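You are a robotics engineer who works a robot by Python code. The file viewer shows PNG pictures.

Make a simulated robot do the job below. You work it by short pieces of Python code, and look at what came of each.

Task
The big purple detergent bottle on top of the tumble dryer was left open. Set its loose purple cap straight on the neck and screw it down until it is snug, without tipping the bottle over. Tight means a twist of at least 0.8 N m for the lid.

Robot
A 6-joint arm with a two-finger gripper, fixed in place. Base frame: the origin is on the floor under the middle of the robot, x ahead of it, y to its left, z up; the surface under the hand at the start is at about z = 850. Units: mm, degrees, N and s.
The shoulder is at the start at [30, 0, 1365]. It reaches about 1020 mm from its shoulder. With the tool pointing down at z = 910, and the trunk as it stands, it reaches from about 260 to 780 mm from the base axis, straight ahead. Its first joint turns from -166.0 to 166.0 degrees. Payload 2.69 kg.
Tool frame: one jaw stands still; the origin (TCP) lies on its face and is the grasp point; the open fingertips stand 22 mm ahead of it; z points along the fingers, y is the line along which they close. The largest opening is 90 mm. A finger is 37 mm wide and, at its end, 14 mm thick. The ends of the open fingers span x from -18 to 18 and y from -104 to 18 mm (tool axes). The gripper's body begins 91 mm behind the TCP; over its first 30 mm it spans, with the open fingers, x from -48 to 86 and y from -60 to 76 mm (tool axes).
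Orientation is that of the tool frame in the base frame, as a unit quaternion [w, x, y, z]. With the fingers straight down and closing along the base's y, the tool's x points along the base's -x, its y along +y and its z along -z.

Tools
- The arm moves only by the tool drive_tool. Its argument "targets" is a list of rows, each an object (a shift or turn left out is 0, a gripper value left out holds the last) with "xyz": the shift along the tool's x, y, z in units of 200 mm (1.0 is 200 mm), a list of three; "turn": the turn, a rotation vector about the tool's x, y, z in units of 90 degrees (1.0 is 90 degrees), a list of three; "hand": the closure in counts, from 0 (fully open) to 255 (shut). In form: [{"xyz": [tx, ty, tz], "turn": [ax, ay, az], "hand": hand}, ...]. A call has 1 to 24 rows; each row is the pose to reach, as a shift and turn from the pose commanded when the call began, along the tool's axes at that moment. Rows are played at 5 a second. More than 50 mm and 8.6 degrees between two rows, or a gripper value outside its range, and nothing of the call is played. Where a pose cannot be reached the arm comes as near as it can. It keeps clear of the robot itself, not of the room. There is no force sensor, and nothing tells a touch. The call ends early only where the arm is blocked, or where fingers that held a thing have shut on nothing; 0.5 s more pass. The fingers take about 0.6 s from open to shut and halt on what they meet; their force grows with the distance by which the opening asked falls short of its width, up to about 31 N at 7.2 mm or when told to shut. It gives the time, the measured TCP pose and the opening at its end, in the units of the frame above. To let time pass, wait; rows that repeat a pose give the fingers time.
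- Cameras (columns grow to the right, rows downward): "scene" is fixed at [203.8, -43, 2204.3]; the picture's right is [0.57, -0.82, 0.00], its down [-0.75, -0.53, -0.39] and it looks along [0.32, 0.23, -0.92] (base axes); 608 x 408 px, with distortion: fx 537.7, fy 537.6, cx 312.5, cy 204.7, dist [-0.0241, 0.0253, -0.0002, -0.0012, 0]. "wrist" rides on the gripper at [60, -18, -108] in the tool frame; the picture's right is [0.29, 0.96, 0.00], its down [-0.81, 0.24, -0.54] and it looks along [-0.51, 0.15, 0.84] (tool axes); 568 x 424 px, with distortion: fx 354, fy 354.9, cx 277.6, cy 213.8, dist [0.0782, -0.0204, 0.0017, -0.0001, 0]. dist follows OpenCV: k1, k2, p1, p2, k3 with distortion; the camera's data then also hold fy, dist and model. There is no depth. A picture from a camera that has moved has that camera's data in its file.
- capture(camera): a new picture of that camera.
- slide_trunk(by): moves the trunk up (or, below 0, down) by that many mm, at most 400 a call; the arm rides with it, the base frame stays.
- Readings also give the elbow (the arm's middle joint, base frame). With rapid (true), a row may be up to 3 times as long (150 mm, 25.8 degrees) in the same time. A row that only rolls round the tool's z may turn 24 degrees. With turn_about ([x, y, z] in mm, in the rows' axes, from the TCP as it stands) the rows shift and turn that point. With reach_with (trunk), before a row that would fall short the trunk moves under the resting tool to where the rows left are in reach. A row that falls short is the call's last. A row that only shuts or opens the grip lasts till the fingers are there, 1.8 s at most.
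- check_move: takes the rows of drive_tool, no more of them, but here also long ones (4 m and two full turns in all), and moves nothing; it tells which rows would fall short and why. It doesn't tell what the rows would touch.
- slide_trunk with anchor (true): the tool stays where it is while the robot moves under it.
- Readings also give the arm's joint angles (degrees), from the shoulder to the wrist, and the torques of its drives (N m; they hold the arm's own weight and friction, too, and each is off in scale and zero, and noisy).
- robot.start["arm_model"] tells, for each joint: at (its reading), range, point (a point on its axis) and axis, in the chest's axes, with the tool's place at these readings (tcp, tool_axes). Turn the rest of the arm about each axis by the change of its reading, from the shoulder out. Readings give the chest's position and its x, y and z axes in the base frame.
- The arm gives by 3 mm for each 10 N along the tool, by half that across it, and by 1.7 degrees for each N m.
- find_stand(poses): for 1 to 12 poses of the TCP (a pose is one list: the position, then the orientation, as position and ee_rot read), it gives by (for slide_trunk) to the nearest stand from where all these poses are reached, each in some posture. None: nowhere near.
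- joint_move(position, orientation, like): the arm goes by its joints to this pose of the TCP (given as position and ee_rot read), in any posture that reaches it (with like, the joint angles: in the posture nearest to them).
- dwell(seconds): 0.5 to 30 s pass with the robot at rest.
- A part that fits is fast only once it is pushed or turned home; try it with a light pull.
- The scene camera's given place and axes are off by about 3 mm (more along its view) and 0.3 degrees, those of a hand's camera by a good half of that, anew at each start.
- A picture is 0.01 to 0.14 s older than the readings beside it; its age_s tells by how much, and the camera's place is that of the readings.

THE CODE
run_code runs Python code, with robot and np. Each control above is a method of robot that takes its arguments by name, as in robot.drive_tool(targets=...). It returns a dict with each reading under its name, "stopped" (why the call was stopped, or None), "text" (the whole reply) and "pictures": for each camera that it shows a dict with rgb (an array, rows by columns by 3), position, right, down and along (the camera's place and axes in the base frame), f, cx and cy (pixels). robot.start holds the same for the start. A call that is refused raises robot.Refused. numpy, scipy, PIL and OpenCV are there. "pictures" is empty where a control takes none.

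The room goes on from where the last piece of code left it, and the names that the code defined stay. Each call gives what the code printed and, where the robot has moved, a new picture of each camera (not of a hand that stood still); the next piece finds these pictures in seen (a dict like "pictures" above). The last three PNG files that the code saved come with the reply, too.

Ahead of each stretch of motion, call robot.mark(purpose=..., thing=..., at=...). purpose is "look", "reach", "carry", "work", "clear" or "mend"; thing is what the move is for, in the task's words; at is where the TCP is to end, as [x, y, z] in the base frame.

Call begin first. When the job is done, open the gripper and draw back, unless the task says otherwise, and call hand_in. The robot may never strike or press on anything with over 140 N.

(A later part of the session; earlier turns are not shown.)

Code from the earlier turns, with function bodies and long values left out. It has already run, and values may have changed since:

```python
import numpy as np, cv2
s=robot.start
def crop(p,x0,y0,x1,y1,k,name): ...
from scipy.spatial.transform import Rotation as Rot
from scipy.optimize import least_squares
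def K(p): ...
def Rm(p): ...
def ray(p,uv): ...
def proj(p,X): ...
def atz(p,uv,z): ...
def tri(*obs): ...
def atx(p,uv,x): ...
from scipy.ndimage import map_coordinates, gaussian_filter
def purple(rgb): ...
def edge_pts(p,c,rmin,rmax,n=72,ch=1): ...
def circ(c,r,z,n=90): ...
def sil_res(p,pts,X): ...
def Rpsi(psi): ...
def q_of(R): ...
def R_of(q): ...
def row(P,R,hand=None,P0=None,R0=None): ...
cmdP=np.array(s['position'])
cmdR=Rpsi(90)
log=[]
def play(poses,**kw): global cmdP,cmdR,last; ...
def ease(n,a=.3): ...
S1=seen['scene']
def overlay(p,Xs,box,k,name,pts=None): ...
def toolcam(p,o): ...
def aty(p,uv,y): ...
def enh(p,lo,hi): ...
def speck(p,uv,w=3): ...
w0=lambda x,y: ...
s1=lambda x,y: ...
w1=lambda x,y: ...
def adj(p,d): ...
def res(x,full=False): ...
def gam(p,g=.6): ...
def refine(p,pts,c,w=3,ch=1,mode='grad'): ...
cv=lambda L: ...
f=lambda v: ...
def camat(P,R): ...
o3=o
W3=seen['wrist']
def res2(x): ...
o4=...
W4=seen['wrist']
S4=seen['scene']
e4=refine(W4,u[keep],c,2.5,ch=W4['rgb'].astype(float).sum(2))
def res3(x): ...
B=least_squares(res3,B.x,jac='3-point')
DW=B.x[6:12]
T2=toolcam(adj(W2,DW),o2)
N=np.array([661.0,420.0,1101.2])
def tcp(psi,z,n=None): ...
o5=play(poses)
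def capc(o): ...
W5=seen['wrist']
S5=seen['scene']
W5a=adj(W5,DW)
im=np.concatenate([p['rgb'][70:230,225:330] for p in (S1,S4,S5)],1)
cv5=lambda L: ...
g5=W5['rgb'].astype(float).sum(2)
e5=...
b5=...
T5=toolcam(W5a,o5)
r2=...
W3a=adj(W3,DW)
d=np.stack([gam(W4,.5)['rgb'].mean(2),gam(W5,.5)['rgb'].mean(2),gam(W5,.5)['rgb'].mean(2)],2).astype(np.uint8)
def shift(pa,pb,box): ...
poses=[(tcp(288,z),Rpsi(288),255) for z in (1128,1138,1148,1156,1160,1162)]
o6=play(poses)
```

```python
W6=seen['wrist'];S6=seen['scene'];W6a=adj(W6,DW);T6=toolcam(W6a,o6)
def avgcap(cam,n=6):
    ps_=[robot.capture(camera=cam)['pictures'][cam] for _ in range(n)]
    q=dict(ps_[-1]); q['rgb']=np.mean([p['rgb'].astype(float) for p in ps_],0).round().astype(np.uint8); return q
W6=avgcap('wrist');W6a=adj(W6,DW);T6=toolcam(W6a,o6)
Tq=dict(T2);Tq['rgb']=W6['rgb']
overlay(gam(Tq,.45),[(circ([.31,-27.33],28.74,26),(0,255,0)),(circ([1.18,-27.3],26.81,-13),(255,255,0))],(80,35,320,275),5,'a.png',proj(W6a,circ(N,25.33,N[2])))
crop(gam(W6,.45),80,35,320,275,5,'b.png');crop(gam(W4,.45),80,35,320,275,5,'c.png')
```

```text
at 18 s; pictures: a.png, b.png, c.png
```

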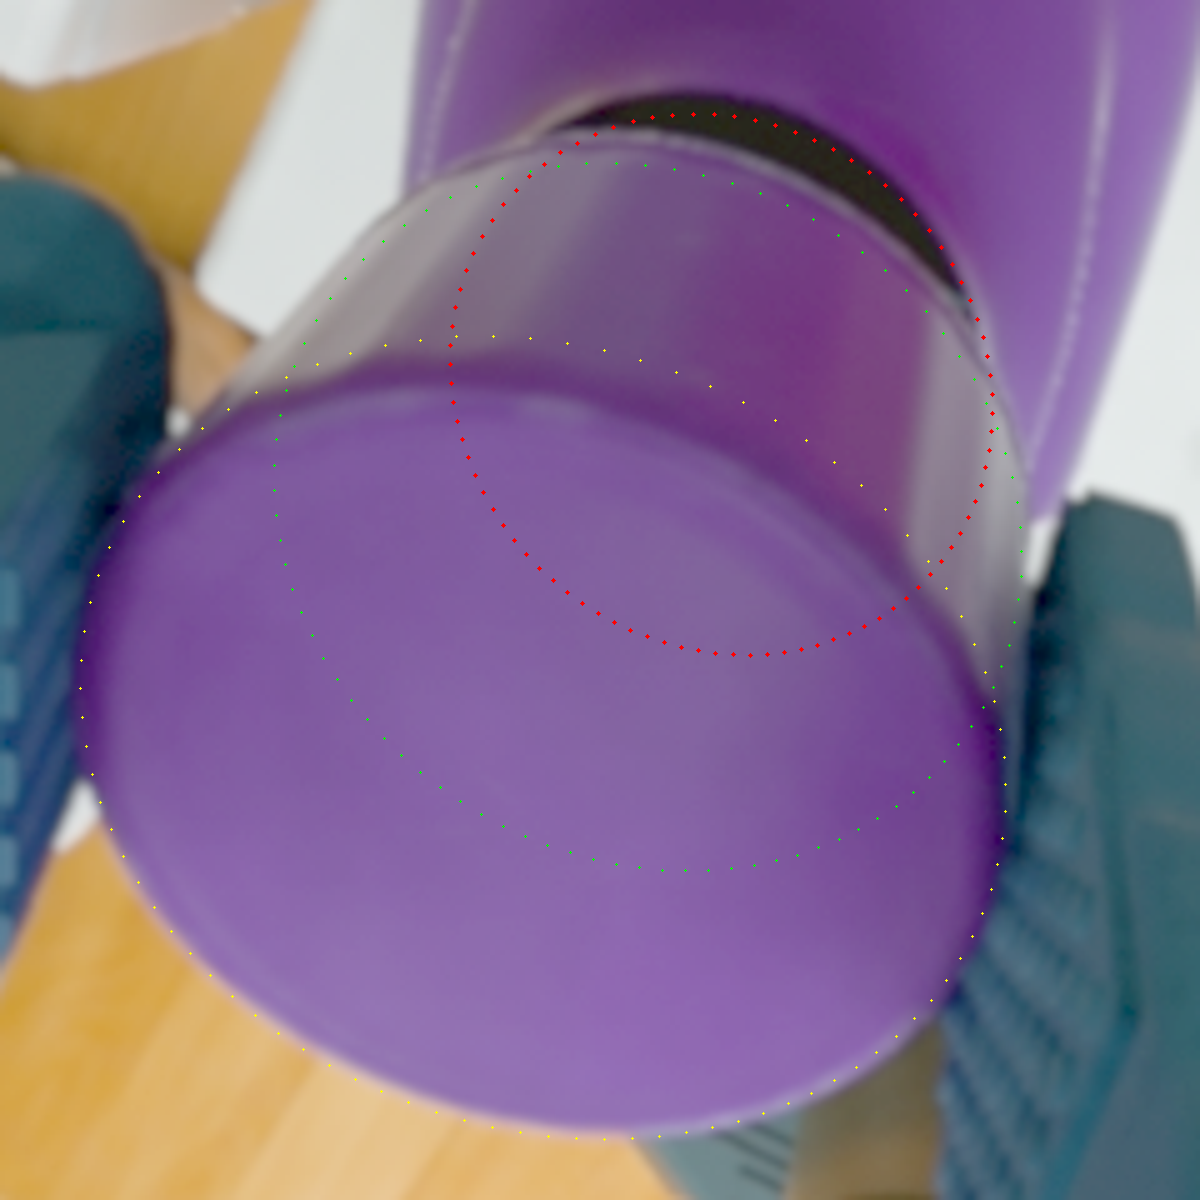

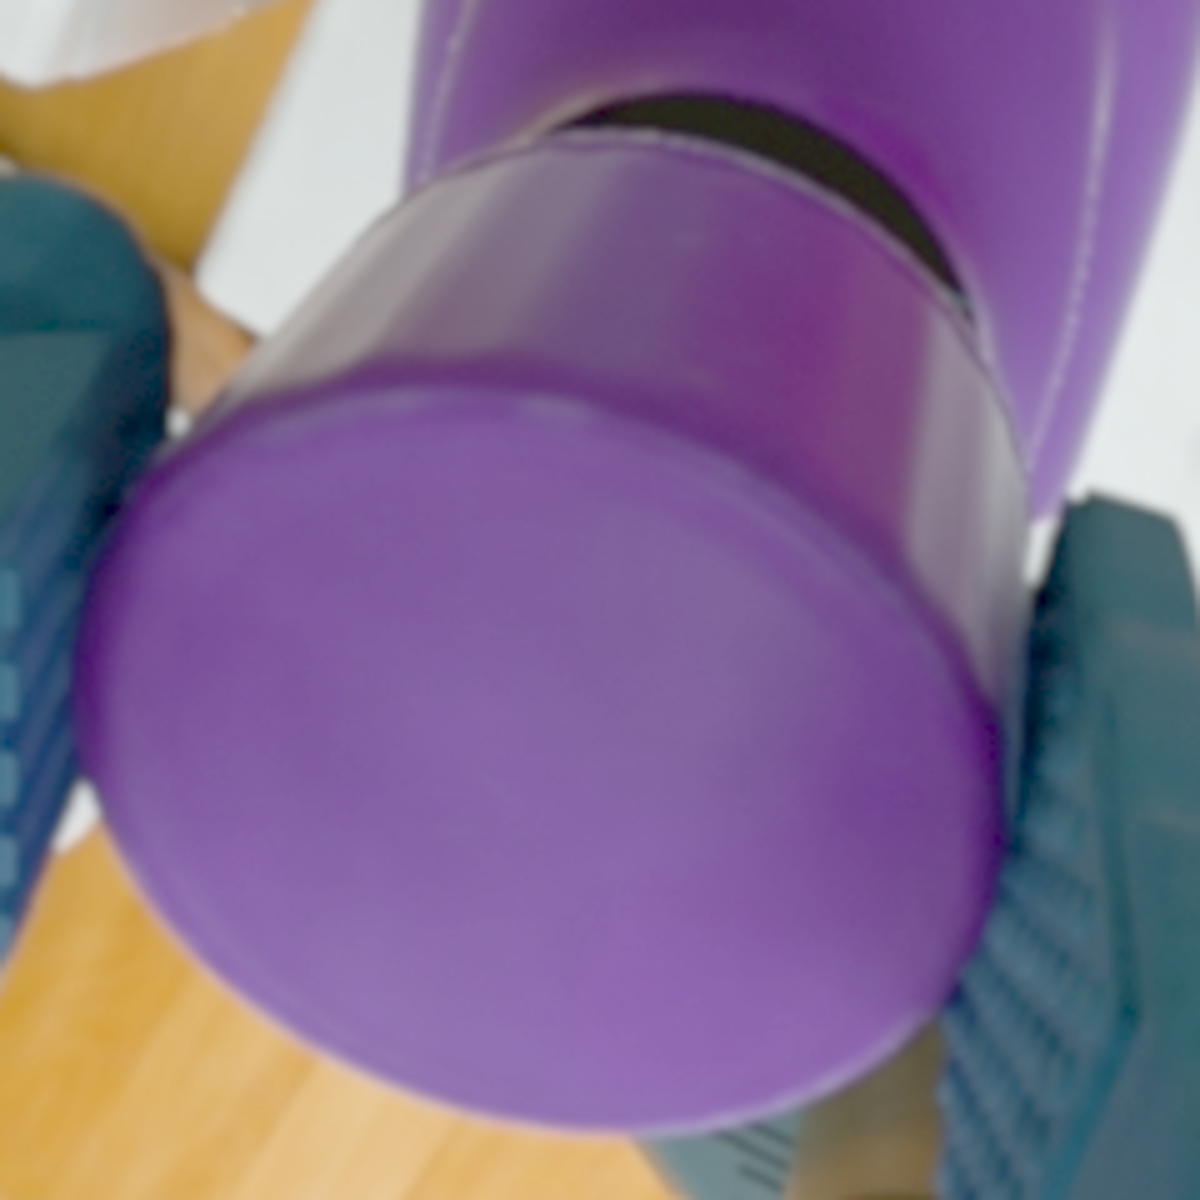

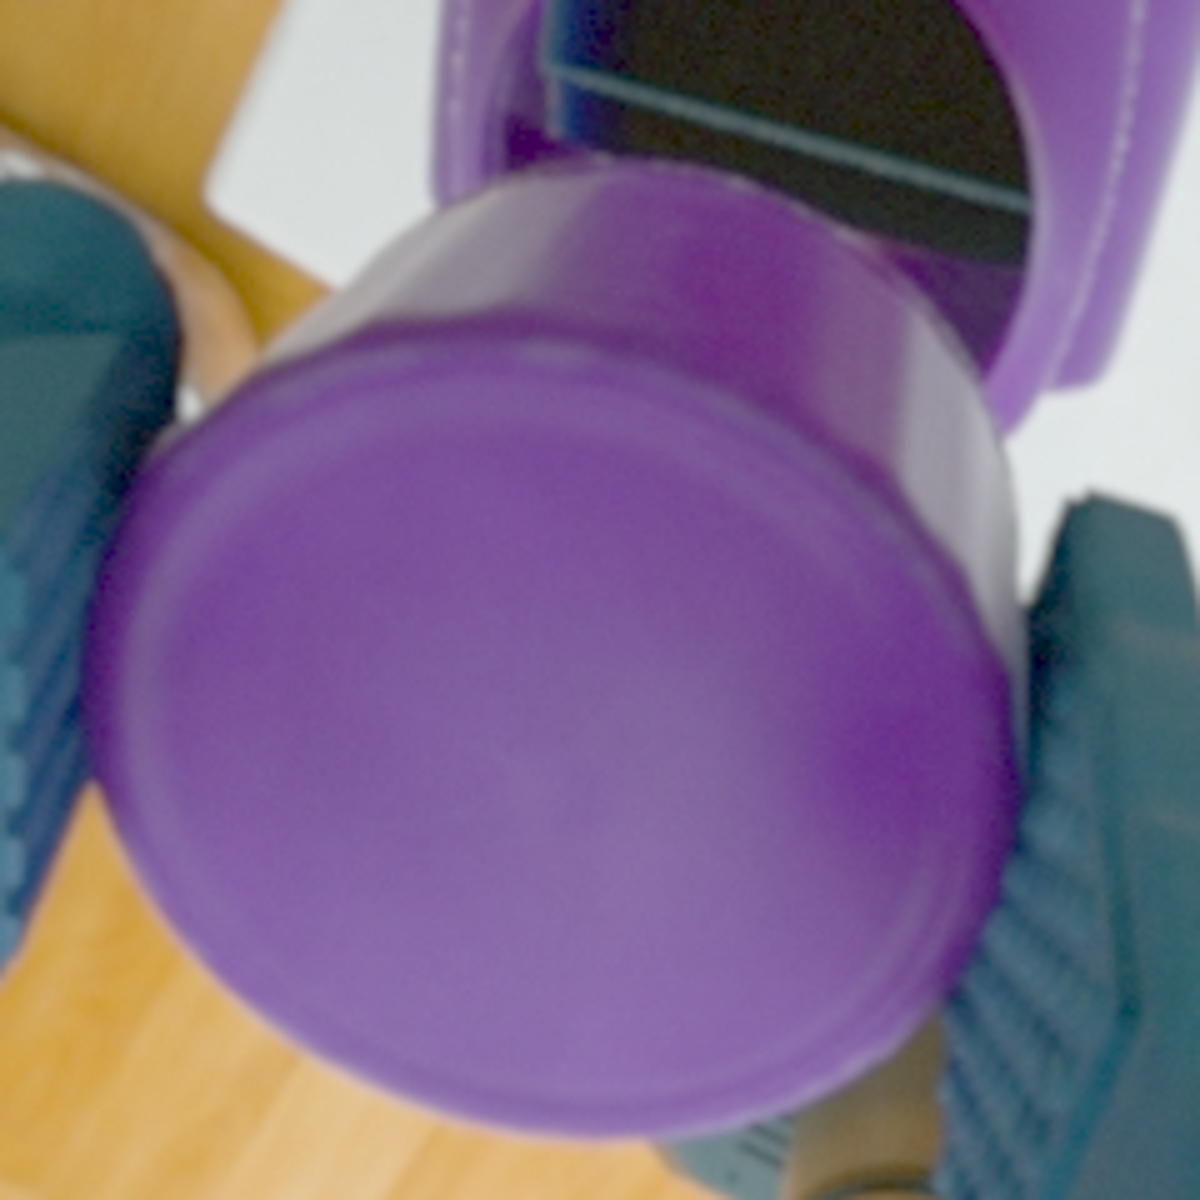

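```python
cv6=lambda L:np.array(L)/5+[80-.5,35-.5]
def nrefine(img,u,w,mode):
    t=np.gradient(u,axis=0); t/=np.linalg.norm(t,axis=1)[:,None]; n=np.c_[t[:,1],-t[:,0]]
    m=len(u)//2
    if (n[m]@(u[m]-(u[0]+u[-1])/2))<0: n=-n
    out=[]
    for q,nn,tt in zip(u,n,t):
        r=np.arange(-w,w,.1); pr=np.mean([map_coordinates(img,[q[1]+r*nn[1]+k*tt[1],q[0]+r*nn[0]+k*tt[0]],order=3,mode='nearest') for k in(-1.5,-.5,.5,1.5)],0)
        pr=gaussian_filter(pr,3); d=np.gradient(pr); i={'grad':np.argmax(d),'neg':np.argmin(d),'abs':np.argmax(abs(d)),'min':np.argmin(pr)}[mode]; out.append(q+r[i]*nn)
    return np.array(out)
G_=lambda p:p['rgb'][:,:,1].astype(float); Bl=lambda p:p['rgb'][:,:,2].astype(float); Sm=lambda p:p['rgb'].astype(float).sum(2)
f4=dict(bot=np.r_[nrefine(G_(W4),cv6([(340,290),(370,262),(400,235),(425,216)]),2.5,'grad'),nrefine(Sm(W4),cv6([(660,160),(700,166),(740,177),(780,193),(820,215),(860,240)]),2.5,'neg'),nrefine(G_(W4),cv6([(1008,455),(1014,485),(1018,515)]),2.5,'grad')],
 near=nrefine(G_(W4),cv6([(280,385),(330,362),(390,345),(450,338),(510,337),(570,342),(630,355),(690,377),(750,405),(810,443)]),3,'neg'),
 far=nrefine(G_(W4),cv6([(108,830),(135,885),(170,935),(215,985),(270,1030),(330,1068),(400,1100),(480,1125),(560,1137),(630,1137)]),3,'grad'))
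f4['far']=np.r_[f4['far'],nrefine(Bl(W4),cv6([(790,1103),(830,1087),(870,1065),(910,1037)]),3,'neg')]
f6=dict(bot=np.r_[nrefine(G_(W6),cv6([(335,262),(355,241),(375,222),(395,206)]),2.5,'grad'),nrefine(Sm(W6),cv6([(590,127),(640,127),(690,134),(740,148),(790,170),(840,198),(890,237),(930,275)]),2.5,'neg')],
 near=nrefine(G_(W6),cv6([(260,425),(320,402),(380,390),(440,385),(500,387),(560,395),(620,410),(680,433),(740,462),(800,502)]),3,'neg'),
 far=nrefine(G_(W6),cv6([(108,830),(135,880),(175,935),(220,983),(270,1022),(330,1058),(400,1090),(480,1117),(560,1131),(620,1133)]),3,'grad'))
f6['far']=np.r_[f6['far'],nrefine(Bl(W6),cv6([(810,1097),(840,1082),(875,1062),(910,1035)]),3,'neg')]
# shape from the square grip: coaxial circles
def f(v): return np.r_[sil_res(T2,f4['bot'],circ(v,v[2],26,180)),sil_res(T2,f4['near'],circ(v,v[3],v[4],180)),sil_res(T2,f4['far'],circ(v,v[3]+v[5],v[4],180)),v[5]/.5]
r=least_squares(f,[.5,-27.3,28.7,26.8,-13,0]);print(r.x,np.std(r.fun)); shp=r.x
def cappose(v): return Rot.from_rotvec(np.radians([v[3],v[4],0])).as_matrix(),np.array(v[:3])
def capcirc(v,rad,z,n=180):
    R,t=cappose(v); return circ([0,0],rad,z-26,n)@R.T+t
def fitcap(ff,v0=[.5,-27.3,26,0,0]):
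    g=lambda v:np.r_[sil_res(T2,ff['bot'],capcirc(v,shp[2],26)),sil_res(T2,ff['near'],capcirc(v,shp[3],shp[4])),sil_res(T2,ff['far'],capcirc(v,shp[3]+shp[5],shp[4]))]
    r=least_squares(g,v0,jac='3-point'); print('bottom centre, tilt',r.x,'rms',np.std(r.fun).round(2),'sd',.3*np.sqrt(np.diag(np.linalg.inv(r.jac.T@r.jac)))); return r.x
v4=fitcap(f4);v6=fitcap(f6)
e6=nrefine(Sm(W6),cv6([(570,119),(600,106),(640,95),(690,90),(740,94),(790,108),(840,135),(880,168),(915,207),(945,255)]),2.5,'grad')
r2=least_squares(lambda v:sil_res(W6a,e6,circ(v,25.33,N[2])),[660,418]);print('rim',r2.x,np.std(r2.fun))
print('cap bottom world',np.array(o6['position'])+R_of(o6['ee_rot'])@(v6[:3]),T6['position'],T2['position'])
overlay(gam(Tq,.45),[(capcirc(v6,shp[2],26),(0,255,0)),(capcirc(v6,shp[3],shp[4]),(255,255,0))],(80,35,320,275),5,'a.png',np.r_[f6['bot'],f6['near'],f6['far'],e6])
for i in range(7):
    X=np.r_[B.x[21+2*i:23+2*i],B.x[12]]; uv=proj(W6a,X)[0]
    if 5<uv[0]<560 and 5<uv[1]<400: print(i,speck(W6,uv,8)-uv)
```

```text
[  1.48 -26.93  28.06  26.56 -13.36   0.3 ] 0.4107074949286098
bottom centre, tilt [  1.51 -26.95  25.99   0.07   0.05] rms 0.4 sd [0.05 0.04 0.06 0.1  0.06]
bottom centre, tilt [  4.18 -26.88  25.33  -0.74   6.41] rms 0.34 sd [0.05 0.05 0.07 0.11 0.06]
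rim [662.03 421.67] 0.09573364481754097
cap bottom world [ 665.4   421.01 1136.72] [  56.89  -18.35 -106.02] [  58.53  -17.83 -106.12]
0 [-1.6   2.15]
1 [-1.75  1.1 ]
2 [-1.35  1.15]
3 [-4.  3.]
at 18 s; pictures: a.png
```

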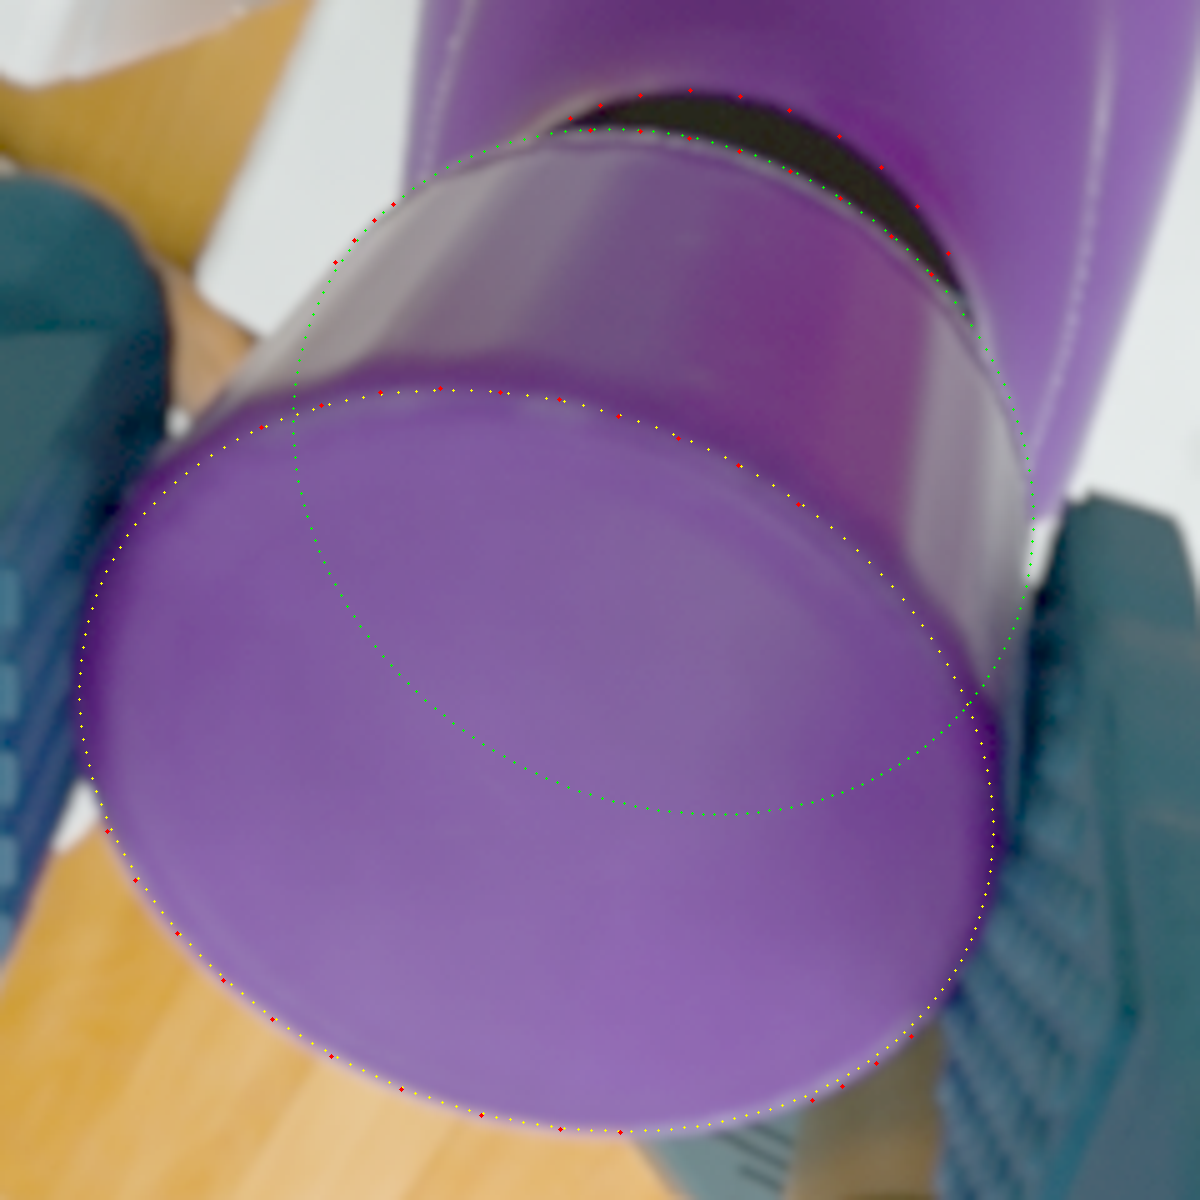

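```python
crop(gam(W5,.45),80,35,320,275,5,'b.png')
def autofit(p,v0,it=2,segs=None):
    v=np.array(v0,float)
    for _ in range(it):
        def arc(rad,z,a0,a1,n):
            t=np.radians(np.linspace(a0,a1,n)); R,tt=cappose(v); return proj(T2,np.c_[rad*np.cos(t),rad*np.sin(t),np.full(n,z-26)]@R.T+tt)
        ff=dict(bot=np.concatenate([nrefine(im(p),arc(shp[2],26,a0,a1,n),2.5,md) for im,a0,a1,n,md in (segs or [(G_,-62,-48,4,'grad'),(Sm,-8,45,8,'neg')])]),
          near=nrefine(G_(p),arc(shp[3],shp[4],-35,40,10),3,'neg'),
          far=np.r_[nrefine(G_(p),arc(shp[3]+shp[5],shp[4],-105,-185,10),3,'grad'),nrefine(Bl(p),arc(shp[3]+shp[5],shp[4],132,110,4),2.5,'neg')])
        v=fitcap(ff,v)
    return v,ff
v5,f5=autofit(W5,(v4+v6)/2+[0,0,-.7,0,0])
Tq5=dict(T2);Tq5['rgb']=W5['rgb']
overlay(gam(Tq5,.45),[(capcirc(v5,shp[2],26),(0,255,0)),(capcirc(v5,shp[3],shp[4]),(255,255,0))],(80,35,320,275),5,'a.png',np.r_[f5['bot'],f5['near'],f5['far']])
for nm,o,e,v in(('4',o4,e4,v4),('5',o5,e5,v5),('6',o6,e6,v6)):
    P=np.array(o['position']);R=R_of(o['ee_rot']);cm=camat(P,R)
    rim=least_squares(lambda v:sil_res(cm,e,circ(v,25.33,N[2])),[660,418]).x
    print(nm,'rim',rim,'cap bottom',P+R@v[:3],'axis deg',np.degrees((R@cappose(v)[0])[:2,2]))
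```

```text
bottom centre, tilt [  2.66 -26.73  25.22  -1.4    2.8 ] rms 0.35 sd [0.05 0.05 0.07 0.1  0.06]
bottom centre, tilt [  2.68 -26.71  25.21  -1.56   2.82] rms 0.38 sd [0.05 0.05 0.07 0.1  0.06]
4 rim [661.02 419.31] cap bottom [ 645.63  414.25 1143.8 ] axis deg [-0.05 -0.17]
5 rim [665.06 419.85] cap bottom [ 662.6   419.94 1131.15] axis deg [4.66 0.93]
6 rim [664.22 421.39] cap bottom [ 665.4   421.01 1136.72] axis deg [6.44 1.19]
at 18 s; pictures: b.png, a.png
```

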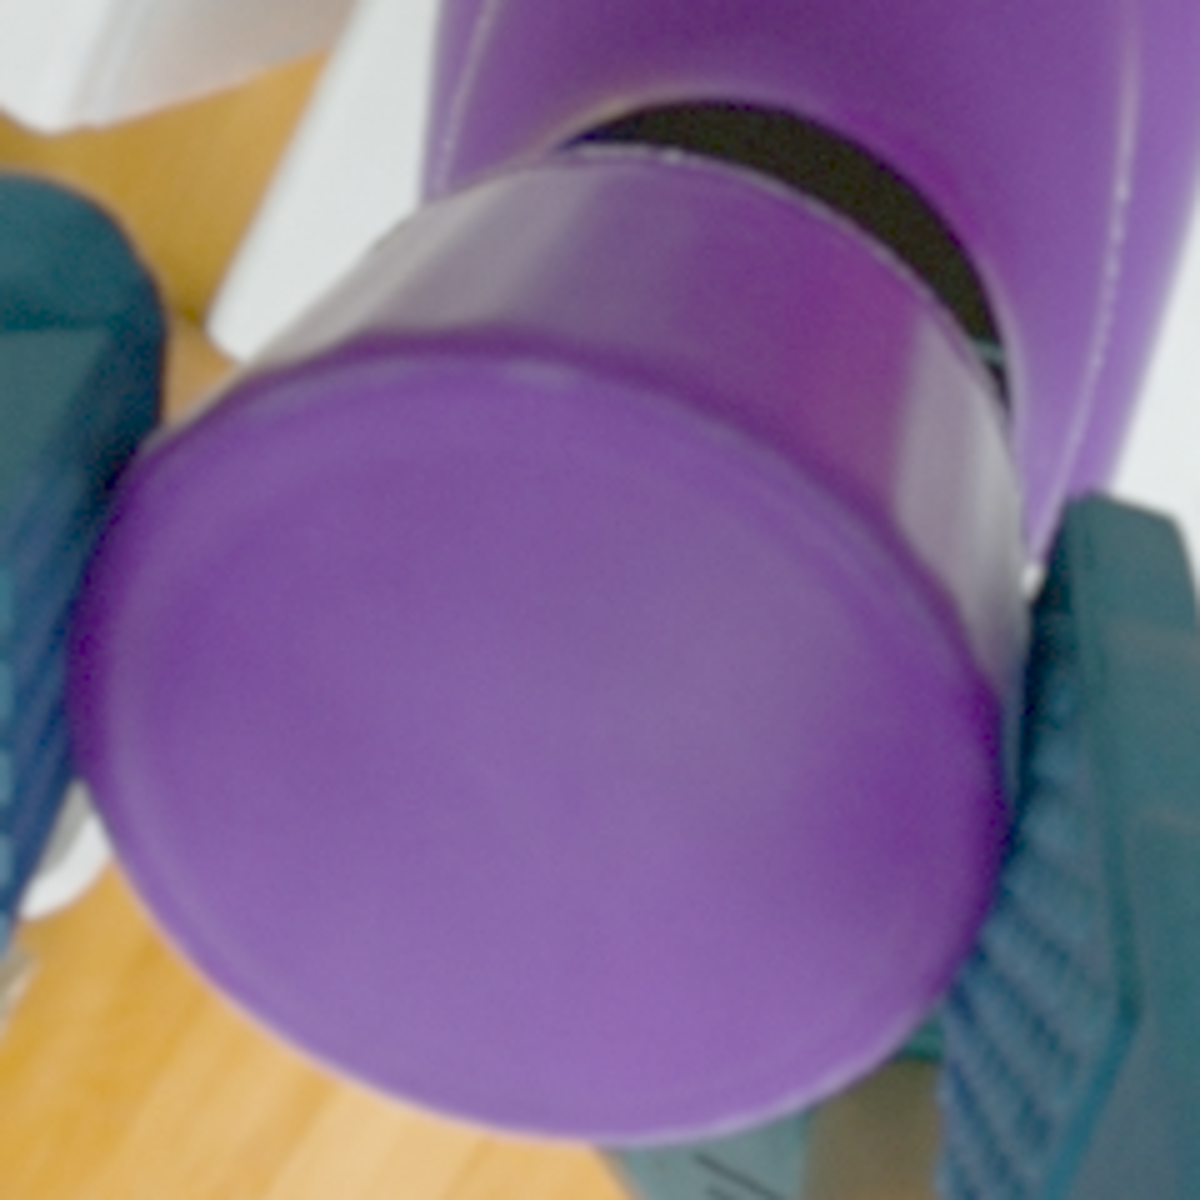

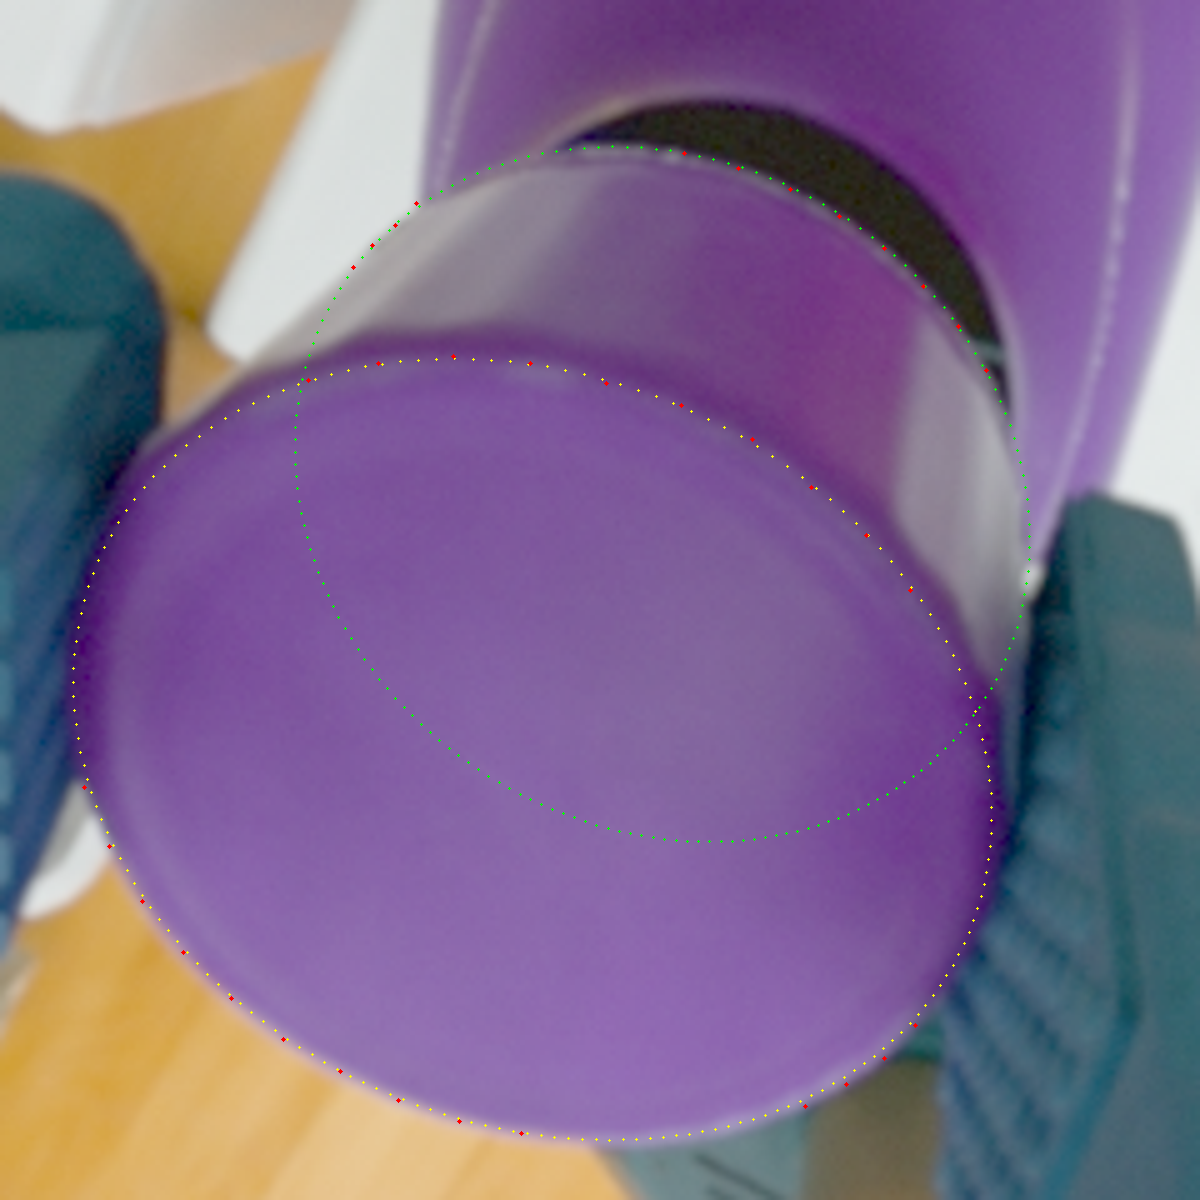

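```python
Rc,tc=cappose(v6)
cb=cmdP+cmdR@tc; Ncmd=cb[:2]+np.array([664.22-665.4,421.39-421.01]); print(Ncmd,cb)
def hold(psi,zb,n=None,Rc_=None,tc_=None):
    # tool pose that has the cap level, its bottom centre at n, height zb (true)
    n=Ncmd if n is None else n; Rc_=Rc if Rc_ is None else Rc_; tc_=tc if tc_ is None else tc_
    R=Rpsi(psi)@Rc_.T; return np.r_[n,zb-1.3]-R@tc_,R
def wr(P,R): w=P-R[:,2]*238; return np.linalg.norm(w-[31,2,1366])
print([(psi,round(wr(*hold(psi,1115)))) for psi in range(280,60,-20)])
from scipy.spatial.transform import Slerp
P1,R1=hold(270,1136); sl=Slerp([0,1],Rot.from_matrix([cmdR,R1])); c1=P1+R1@tc
poses=[]
for u in ease(6,.4):
    R=sl(min(u,1)).as_matrix(); poses.append((cb+(c1-cb)*u-R@tc,R,255))
ck=robot.check_move(targets=[row(*p) for p in poses])['text'];print(ck,[round(wr(*p[:2])) for p in poses])
robot.mark(purpose='mend',thing='purple cap, levelled and centred on the neck',at=[float(a) for a in P1])
if 'every row' in ck: o7=play(poses)
```

```text
[664.38 421.42] [ 665.56  421.04 1135.47]
[(280, 772), (260, 758), (240, 745), (220, 733), (200, 725), (180, 721), (160, 722), (140, 727), (120, 737), (100, 750), (80, 763)]
every row is in reach [751, 754, 759, 763, 765, 766]
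time: 19.6
position: [662.7, 394.6, 1161.5]
ee_rot: [-0.008, 0.998, 0.001, -0.057]
grip_width: 59.1
joint angles: [-30.6, 68.1, 0.0, 39.8, 4.2, 77.0, -150.5]
joint torques: [0.6, -35.47, -2.48, -8.6, 0.04, -0.03, -0.04]
elbow: [367.4, 197.1, 1482.0]
joints allow a turn about the tool's z of: [320.0, -20.0]
trunk travel left (down, up): [-434.0, 106.0]
chest position: [5.2, 2.2, 1365.9]
chest axes: [[1.0, 0.0, -0.0039], [0.0, 1.0, -0.0021], [0.0039, 0.0021, 1.0]]
stopped None dP [-0.33  0.38  1.51] dR [0.19 0.12 0.11]
at 20 s; pictures: scene, wrist
```

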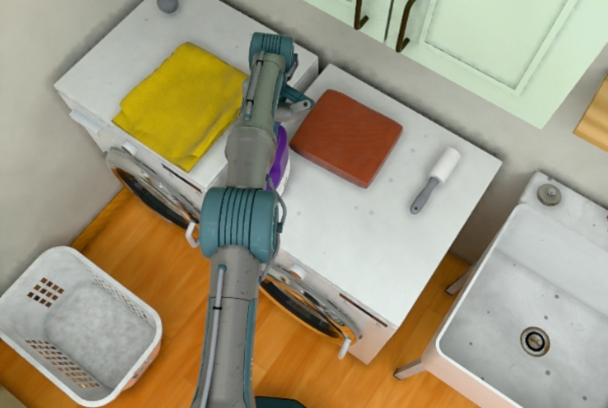

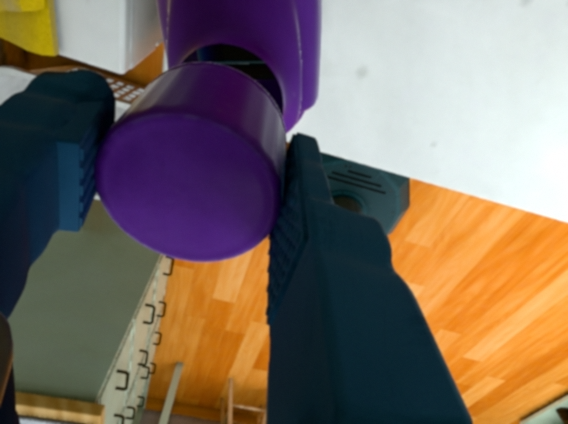

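```python
W7=avgcap('wrist')
def rimcheck(p,o,v,n0,name='a.png',w=3):
    P=np.array(o['position']);R=R_of(o['ee_rot']);cm=camat(P,R)
    rim=np.array(n0[:2],float)
    for _ in range(2):
        u=proj(cm,circ(rim,25.33,N[2],72)); k=sil_res(T2,u,np.r_[capcirc(v,shp[2],26),capcirc(v,27.5,-12)])>3
        e=refine(p,u[k],u.mean(0),w,ch=Sm(p))
        r=least_squares(lambda v:sil_res(cm,e,circ(v,25.33,N[2])),rim,loss='soft_l1',f_scale=.3);rim=r.x
    print('rim',rim,np.std(r.fun).round(2),len(e),'cap bottom',P+R@v[:3],'axis deg',np.degrees((R@cappose(v)[0])[:2,2]))
    q=dict(T2);q['rgb']=p['rgb']
    overlay(gam(q,.45),[(capcirc(v,shp[2],26),(0,255,0)),(capcirc(v,shp[3],shp[4]),(255,255,0)),((circ(rim,25.33,N[2])-P)@R,(0,255,255))],(80,25,320,275),5,name,e)
    return rim
v7,f7=autofit(W7,v6,segs=[(Sm,-8,50,10,'neg')])
rimcheck(W7,o7,v7,Ncmd)
```

```text
bottom centre, tilt [  4.03 -26.35  25.43  -1.39   6.28] rms 0.55 sd [0.05 0.07 0.07 0.13 0.06]
bottom centre, tilt [  4.04 -26.36  25.4   -1.38   6.27] rms 0.56 sd [0.05 0.07 0.07 0.13 0.06]
rim [663.54 421.67] 0.47 28 cap bottom [ 663.8   421.37 1136.23] axis deg [-0.27 -0.46]
at 20 s; pictures: a.png
```

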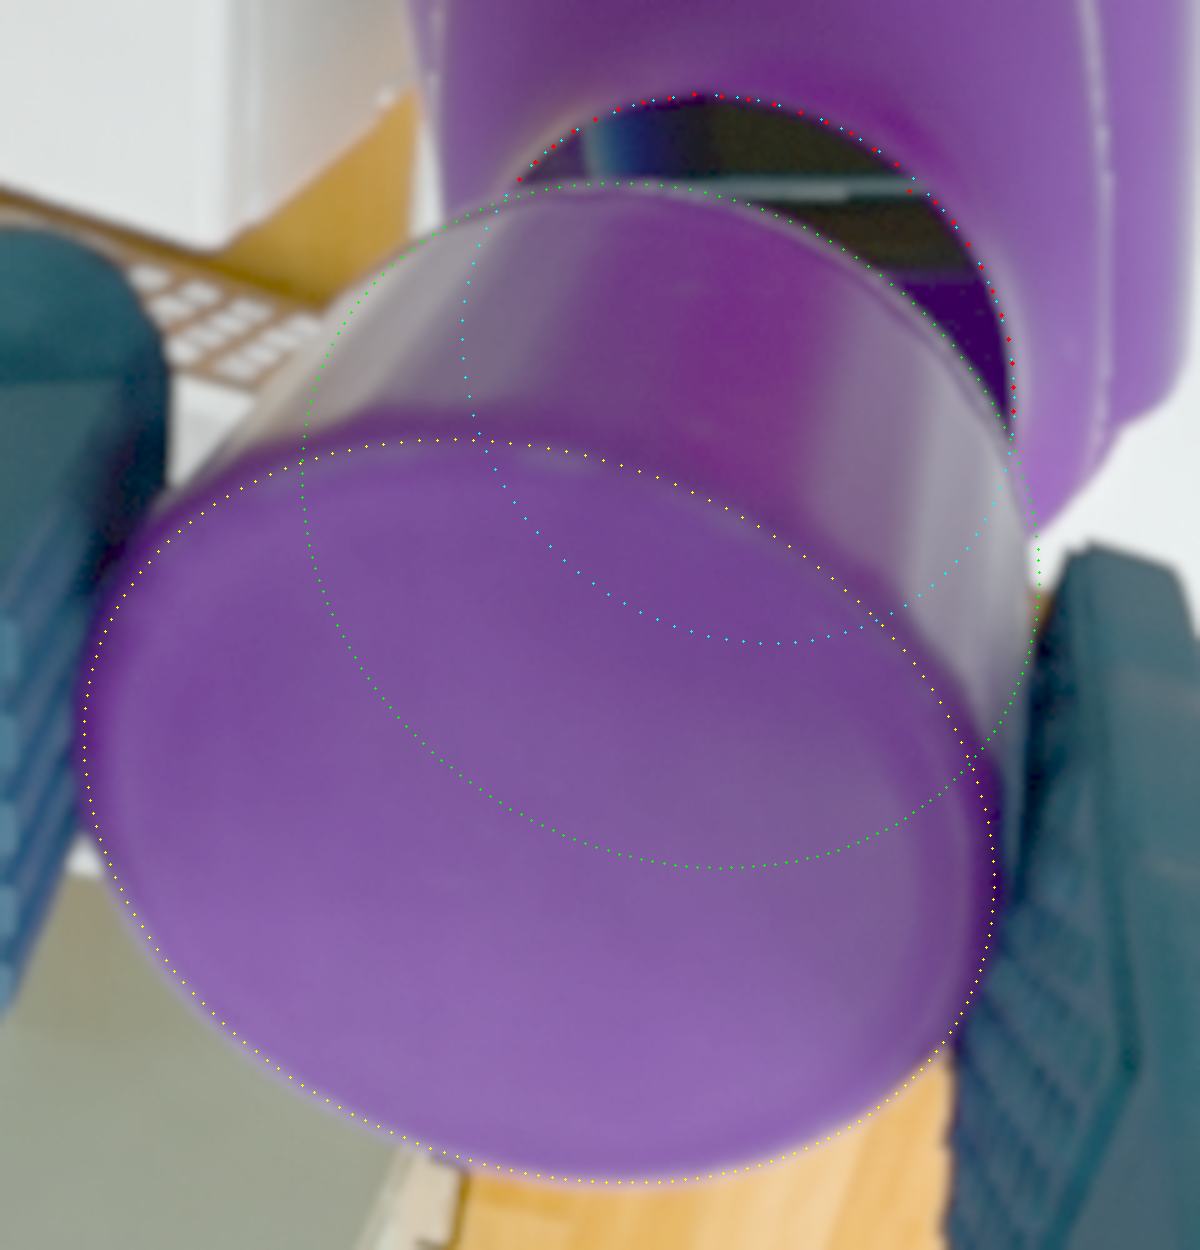

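```python
Ncmd=Ncmd+[-0.3,0]
robot.mark(purpose='carry',thing='purple cap onto the bottle neck',at=[float(a) for a in hold(270,1125)[0]])
o8=play([hold(270,z)+(255,) for z in (1134.5,1132,1129.5,1127,1125)])
```

```text
time: 21.1
position: [662.5, 394.6, 1150.0]
ee_rot: [-0.006, 0.998, 0.001, -0.058]
grip_width: 59.1
joint angles: [-30.7, 69.2, 0.0, 39.4, 4.0, 76.5, -150.4]
joint torques: [0.78, -35.56, -2.2, -8.56, 0.19, 0.12, 0.05]
elbow: [367.1, 203.7, 1471.4]
joints allow a turn about the tool's z of: [320.0, -20.0]
trunk travel left (down, up): [-434.0, 106.0]
chest position: [5.5, 2.4, 1365.8]
chest axes: [[1.0, 0.0, -0.0041], [0.0, 1.0, -0.0022], [0.0041, 0.0022, 1.0]]
stopped None dP [-0.23  0.38  1.01] dR [-0.04  0.24  0.12]
at 21 s; pictures: scene, wrist
```

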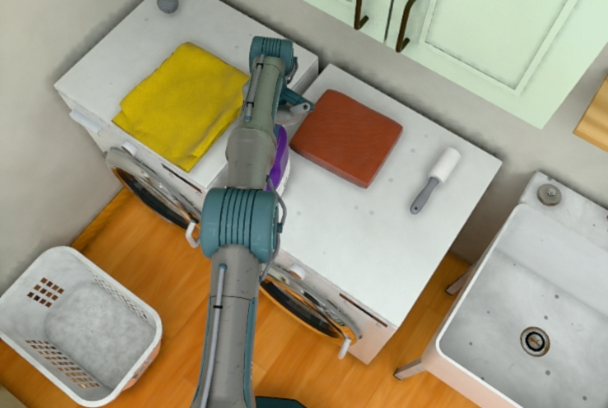

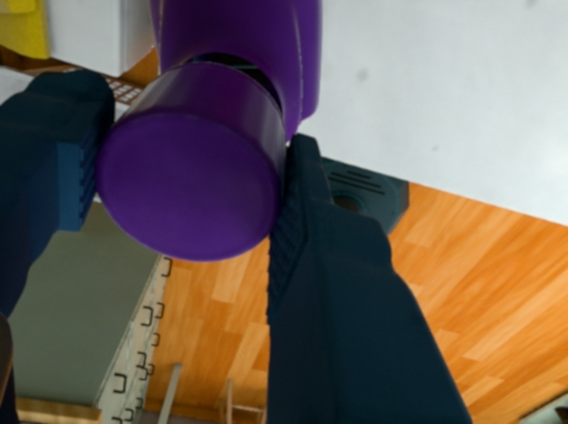

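```python
robot.mark(purpose='carry',thing='purple cap onto the bottle neck',at=[float(a) for a in hold(270,1103)[0]])
o9=play([hold(270,z)+(255,) for z in (1123,1119,1115,1111,1107.5,1105,1103)])
```

```text
time: 23.5
position: [661.7, 392.8, 1128.6]
ee_rot: [-0.006, 0.998, 0.0, -0.056]
grip_width: 59.1
joint angles: [-30.7, 70.3, 0.0, 40.5, 4.0, 74.2, -150.5]
joint torques: [0.49, -34.78, -1.87, -7.7, 0.35, 0.5, -0.03]
elbow: [367.8, 201.6, 1464.3]
joints allow a turn about the tool's z of: [320.0, -20.0]
trunk travel left (down, up): [-434.0, 106.0]
chest position: [6.2, 3.0, 1364.1]
chest axes: [[1.0, 0.0, -0.0042], [0.0, 1.0, -0.0021], [0.0042, 0.0021, 1.0]]
stopped None dP [-1.03 -1.42  1.61] dR [-0.05  0.01  0.  ]
at 24 s; pictures: scene, wrist
```

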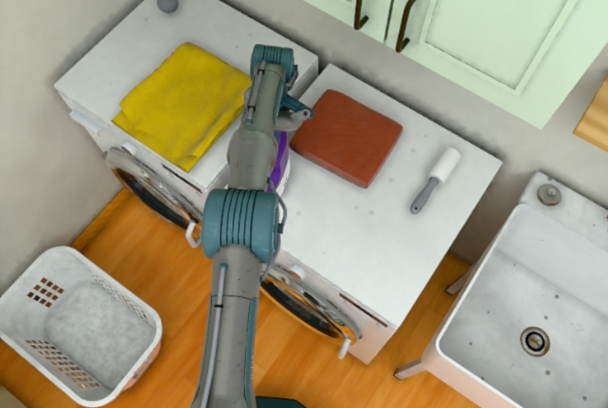

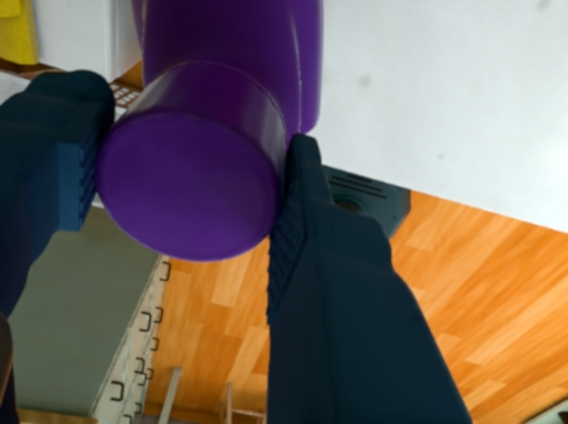

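```python
AM=s['arm_model']
def fk(o):
    q=np.array(o['joint angles'])-np.array(AM['at']); pts=np.array(AM['point'],float); ax=np.array(AM['axis'],float); t=np.array(AM['tcp'],float)
    for i in range(7):
        if np.linalg.norm(ax[i])<.5: continue
        R=Rot.from_rotvec(ax[i]/np.linalg.norm(ax[i])*np.radians(q[i])).as_matrix()
        for j in range(i+1,7): pts[j]=pts[i]+R@(pts[j]-pts[i]); ax[j]=R@ax[j]
        t=pts[i]+R@(t-pts[i])
    Cx=np.array(o['chest axes']).T; c=np.array(o['chest position'])
    return pts@Cx.T+c,ax@Cx.T,Cx@t+c
def gravA(o):
    pts,ax,t=fk(o); R=R_of(o['ee_rot']); g=np.array([0,0,-1.]); cols=[]
    def mom(vec,upto): return np.array([-ax[i]@np.cross(vec,g) if i<=upto else 0 for i in range(7)])
    u=(pts[3]-pts[1])/1000; f=(pts[5]-pts[3])/1000
    A=np.c_[mom(u,1),mom(f,3)*np.eye(7)[1],mom(f,3)*np.eye(7)[3],mom(R[:,2],6),mom(R[:,0],6),mom(R[:,1],6),np.eye(7)]
    return A
free=[s,log[0][2],o3,o4,o6,o7]; J6=[0,1,3,4,5,6]; sg=np.array([.4,.5,1,.3,.07,.07,.05])
A=np.concatenate([(gravA(o)/sg[:,None])[J6] for o in free]); b=np.concatenate([(np.array(o['joint torques'])/sg)[J6] for o in free])
gp=np.linalg.lstsq(A,b,rcond=None)[0]; print(gp,(A@gp-b).reshape(-1,6))
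def wrench(o,pt=None):
    pts,ax,t=fk(o); pt=np.array([664,421.5,1125.]) if pt is None else pt
    J=np.array([np.r_[np.cross(ax[i],(pt-pts[i])/1000),ax[i]] for i in J6]); tau=(np.array(o['joint torques'])-gravA(o)@gp)[J6]
    pr=np.diag([0,0,0,1/.15,1/.15,0]); w=np.linalg.lstsq(np.r_[-J/sg[J6][:,None],pr],np.r_[tau/sg[J6],np.zeros(6)],rcond=None)[0]
    print('ext F',w[:3],'M',w[3:],'tau',tau); return w
for o in(o5,o8,o9): wrench(o)
Ncmd=Ncmd+[0.5,0]
o10=play([hold(270,z)+(255,) for z in (1101,1098.5,1096.5,1095)]);wrench(o10)
```

```text
[64.54 26.84 25.87  1.29  0.01 -0.01  0.97 -0.4   0.    0.44 -0.04 -0.12
  0.03] [[ 0.13  0.09  0.89  0.48  0.05  0.1 ]
 [-0.72  0.06 -0.05  0.17  0.34  0.5 ]
 [-0.7  -0.2  -0.76 -0.45 -1.01 -0.5 ]
 [-0.62 -0.88  1.48  0.51 -0.06  0.1 ]
 [ 0.93  0.85 -0.27 -0.77  0.43 -1.5 ]
 [ 0.98  0.08 -1.28  0.06  0.26  1.29]]
ext F [-10.01  -7.67  57.53] M [-0.34 -0.26  0.01] tau [ 0.4  41.83 17.03 -0.47 -2.1   0.22]
ext F [ 0.7  -0.07  0.1 ] M [-0.03 -0.    0.05] tau [-0.21 -0.02  0.39  0.15  0.13  0.03]
ext F [2.39 0.31 0.65] M [-0.11 -0.04  0.03] tau [-0.5   0.8   1.17  0.31  0.51 -0.05]
time: 24.5
position: [662.6, 393.8, 1124.7]
ee_rot: [-0.005, 0.998, 0.0, -0.055]
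grip_width: 59.1
joint angles: [-30.7, 71.1, 0.0, 39.6, 3.9, 74.4, -150.5]
joint torques: [0.55, -30.31, -2.47, -6.48, 0.24, 0.27, -0.05]
elbow: [369.6, 202.5, 1459.3]
joints allow a turn about the tool's z of: [320.0, -20.0]
trunk travel left (down, up): [-434.0, 106.0]
chest position: [5.5, 2.2, 1364.5]
chest axes: [[1.0, 0.0, -0.0037], [0.0, 1.0, -0.0019], [0.0037, 0.0019, 1.0]]
stopped None dP [-0.63 -0.42  5.71] dR [-0.16 -0.1   0.01]
ext F [ 1.47 -0.34  6.17] M [-0.15 -0.11 -0.02] tau [-0.44  5.36  2.4   0.21  0.28 -0.07]
at 25 s; pictures: scene, wrist
```

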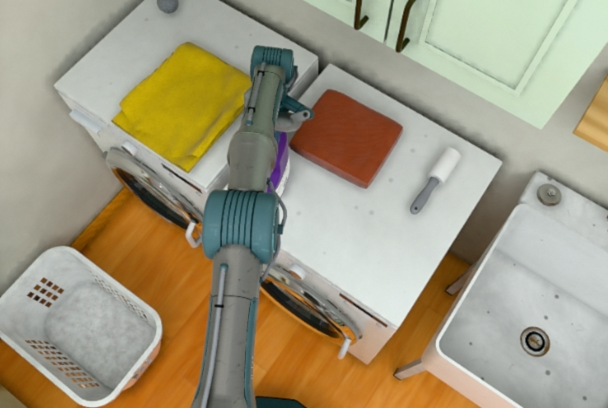

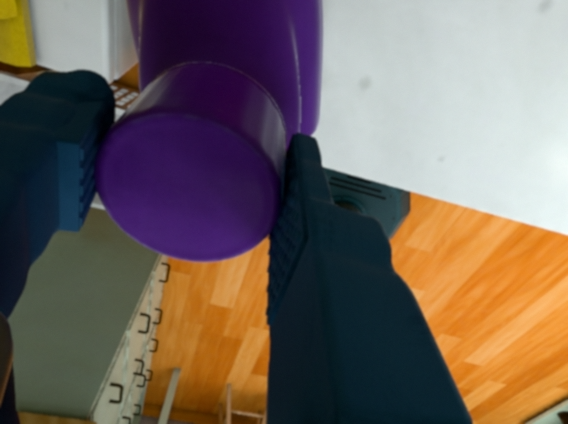

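```python
W10=seen['wrist'];S10=seen['scene']
Ncmd=Ncmd+[0.3,0]
poses=[hold(270-100*u,1095-2.5*u)+(255,) for u in ease(16,.2)]
robot.mark(purpose='work',thing='screw the purple cap down',at=[float(a) for a in hold(80,1092)[0]])
ck=robot.check_move(targets=[row(*p) for p in poses])['text'];print(ck)
def capb(o,t=None): return np.array(o['position'])+R_of(o['ee_rot'])@(tc if t is None else t)
if 'every row' in ck: o11=play(poses);wrench(o11);print(capb(o10),capb(o11))
```

```text
every row is in reach
time: 28.0
position: [636.5, 428.2, 1123.2]
ee_rot: [0.047, -0.643, 0.764, 0.033]
grip_width: 59.1
joint angles: [-33.8, 61.9, 0.0, 59.2, 5.3, 54.0, -49.3]
joint torques: [3.37, -25.92, -1.78, -5.37, -0.87, -0.59, 0.11]
elbow: [343.6, 207.3, 1519.9]
joints allow a turn about the tool's z of: [220.0, -120.0]
trunk travel left (down, up): [-434.0, 106.0]
chest position: [3.4, 1.9, 1364.7]
chest axes: [[1.0, 0.0001, -0.0021], [-0.0001, 1.0, -0.0019], [0.0021, 0.0019, 1.0]]
stopped None dP [-1.82  0.73  6.71] dR [0.17 0.13 0.18]
ext F [-4.93  1.28 11.61] M [0.19 0.13 0.03] tau [ 2.36  8.03  3.12 -0.9  -0.37  0.09]
[ 663.99  420.94 1099.34] [ 663.02  422.31 1097.83]
at 28 s; pictures: scene, wrist
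```

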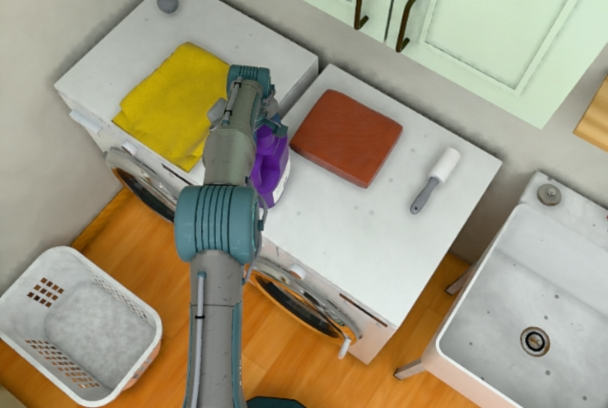

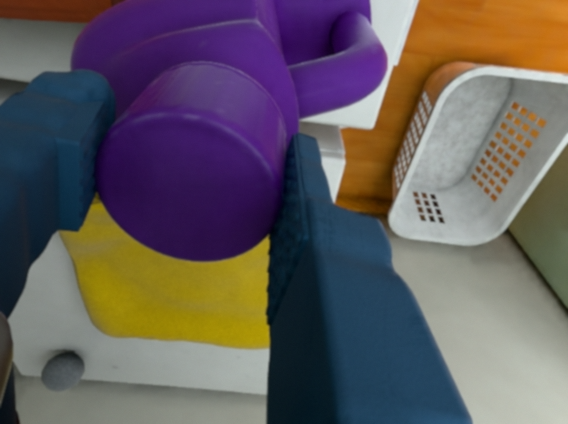

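```python
S11=seen['scene'];W11=seen['wrist']
tc=tc+[-.6,-.9,0]; Ncmd=Ncmd+[-.45,.8]
poses=[hold(170-92*u,1092.5-1.5*u)+(255,) for u in ease(15,.2)]
ck=robot.check_move(targets=[row(*p) for p in poses])['text'];print(ck,wr(*poses[-1][:2]))
if 'every row' in ck: o12=play(poses);wrench(o12);print(capb(o11),capb(o12))
```

```text
every row is in reach 765.5108487329657
time: 31.3
position: [669.2, 451.4, 1122.6]
ee_rot: [0.055, 0.104, 0.993, -0.011]
grip_width: 59.1
joint angles: [-36.8, 71.5, 0.0, 39.2, -5.7, 65.4, 50.8]
joint torques: [2.66, -27.46, -1.94, -5.49, -0.71, -0.1, 0.0]
elbow: [346.2, 239.7, 1456.3]
joints allow a turn about the tool's z of: [120.0, -220.0]
trunk travel left (down, up): [-434.0, 106.0]
chest position: [3.9, 2.4, 1364.7]
chest axes: [[1.0, 0.0, -0.0025], [0.0, 1.0, -0.0023], [0.0025, 0.0023, 1.0]]
stopped None dP [-1.81  1.84  7.69] dR [ 0.14 -0.02  0.05]
ext F [-1.59  2.53 10.29] M [ 0.23  0.14 -0.01] tau [ 1.65  8.42  3.57 -0.56  0.09 -0.02]
[ 664.01  422.74 1097.91] [ 662.66  424.12 1097.32]
at 31 s; pictures: scene, wrist
```

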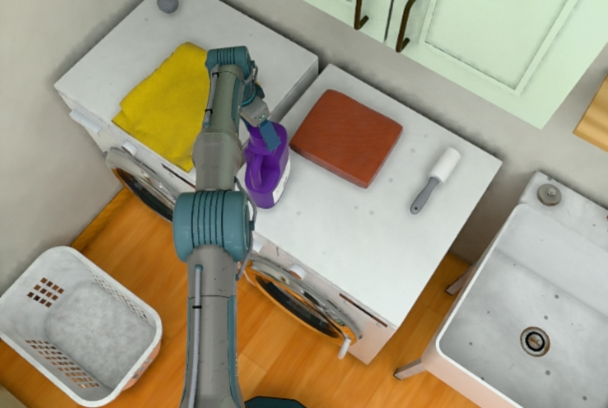

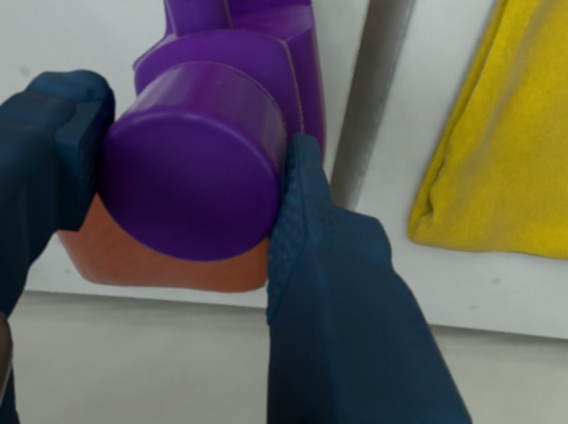

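```python
S12=avgcap('scene');W12=avgcap('wrist')
im=np.concatenate([p['rgb'][115:220,235:305] for p in (S1,S11,S12)],1); crop(im,0,0,210,105,8,'c.png')
for box in[(277,150,296,200),(255,195,285,215),(318,84,350,100),(345,165,385,192)]: print(box,shift(S1,S10,box),shift(S1,S11,box),shift(S1,S12,box))
crop(gam(W12,.5),80,0,350,275,4,'b.png')
```

```text
(277, 150, 296, 200) [ 0.09 -2.13  0.94  3.81] [-0.69 -1.37  0.9   8.11] [-0.66 -1.36  0.89  7.83]
(255, 195, 285, 215) [ 1.93 -5.09  0.98 15.16] [-1.63 -1.68  0.96  1.  ] [-1.74 -1.64  0.96  3.25]
(318, 84, 350, 100) [-0.19  0.    1.08 -0.09] [-0.22  0.02  1.06 -1.16] [-0.22  0.01  1.06 -1.38]
(345, 165, 385, 192) [-0.38 -0.22  0.92  1.  ] [-0.36 -0.18  0.92 -0.11] [-0.31 -0.21  0.91  0.02]
at 31 s; pictures: c.png, b.png
```

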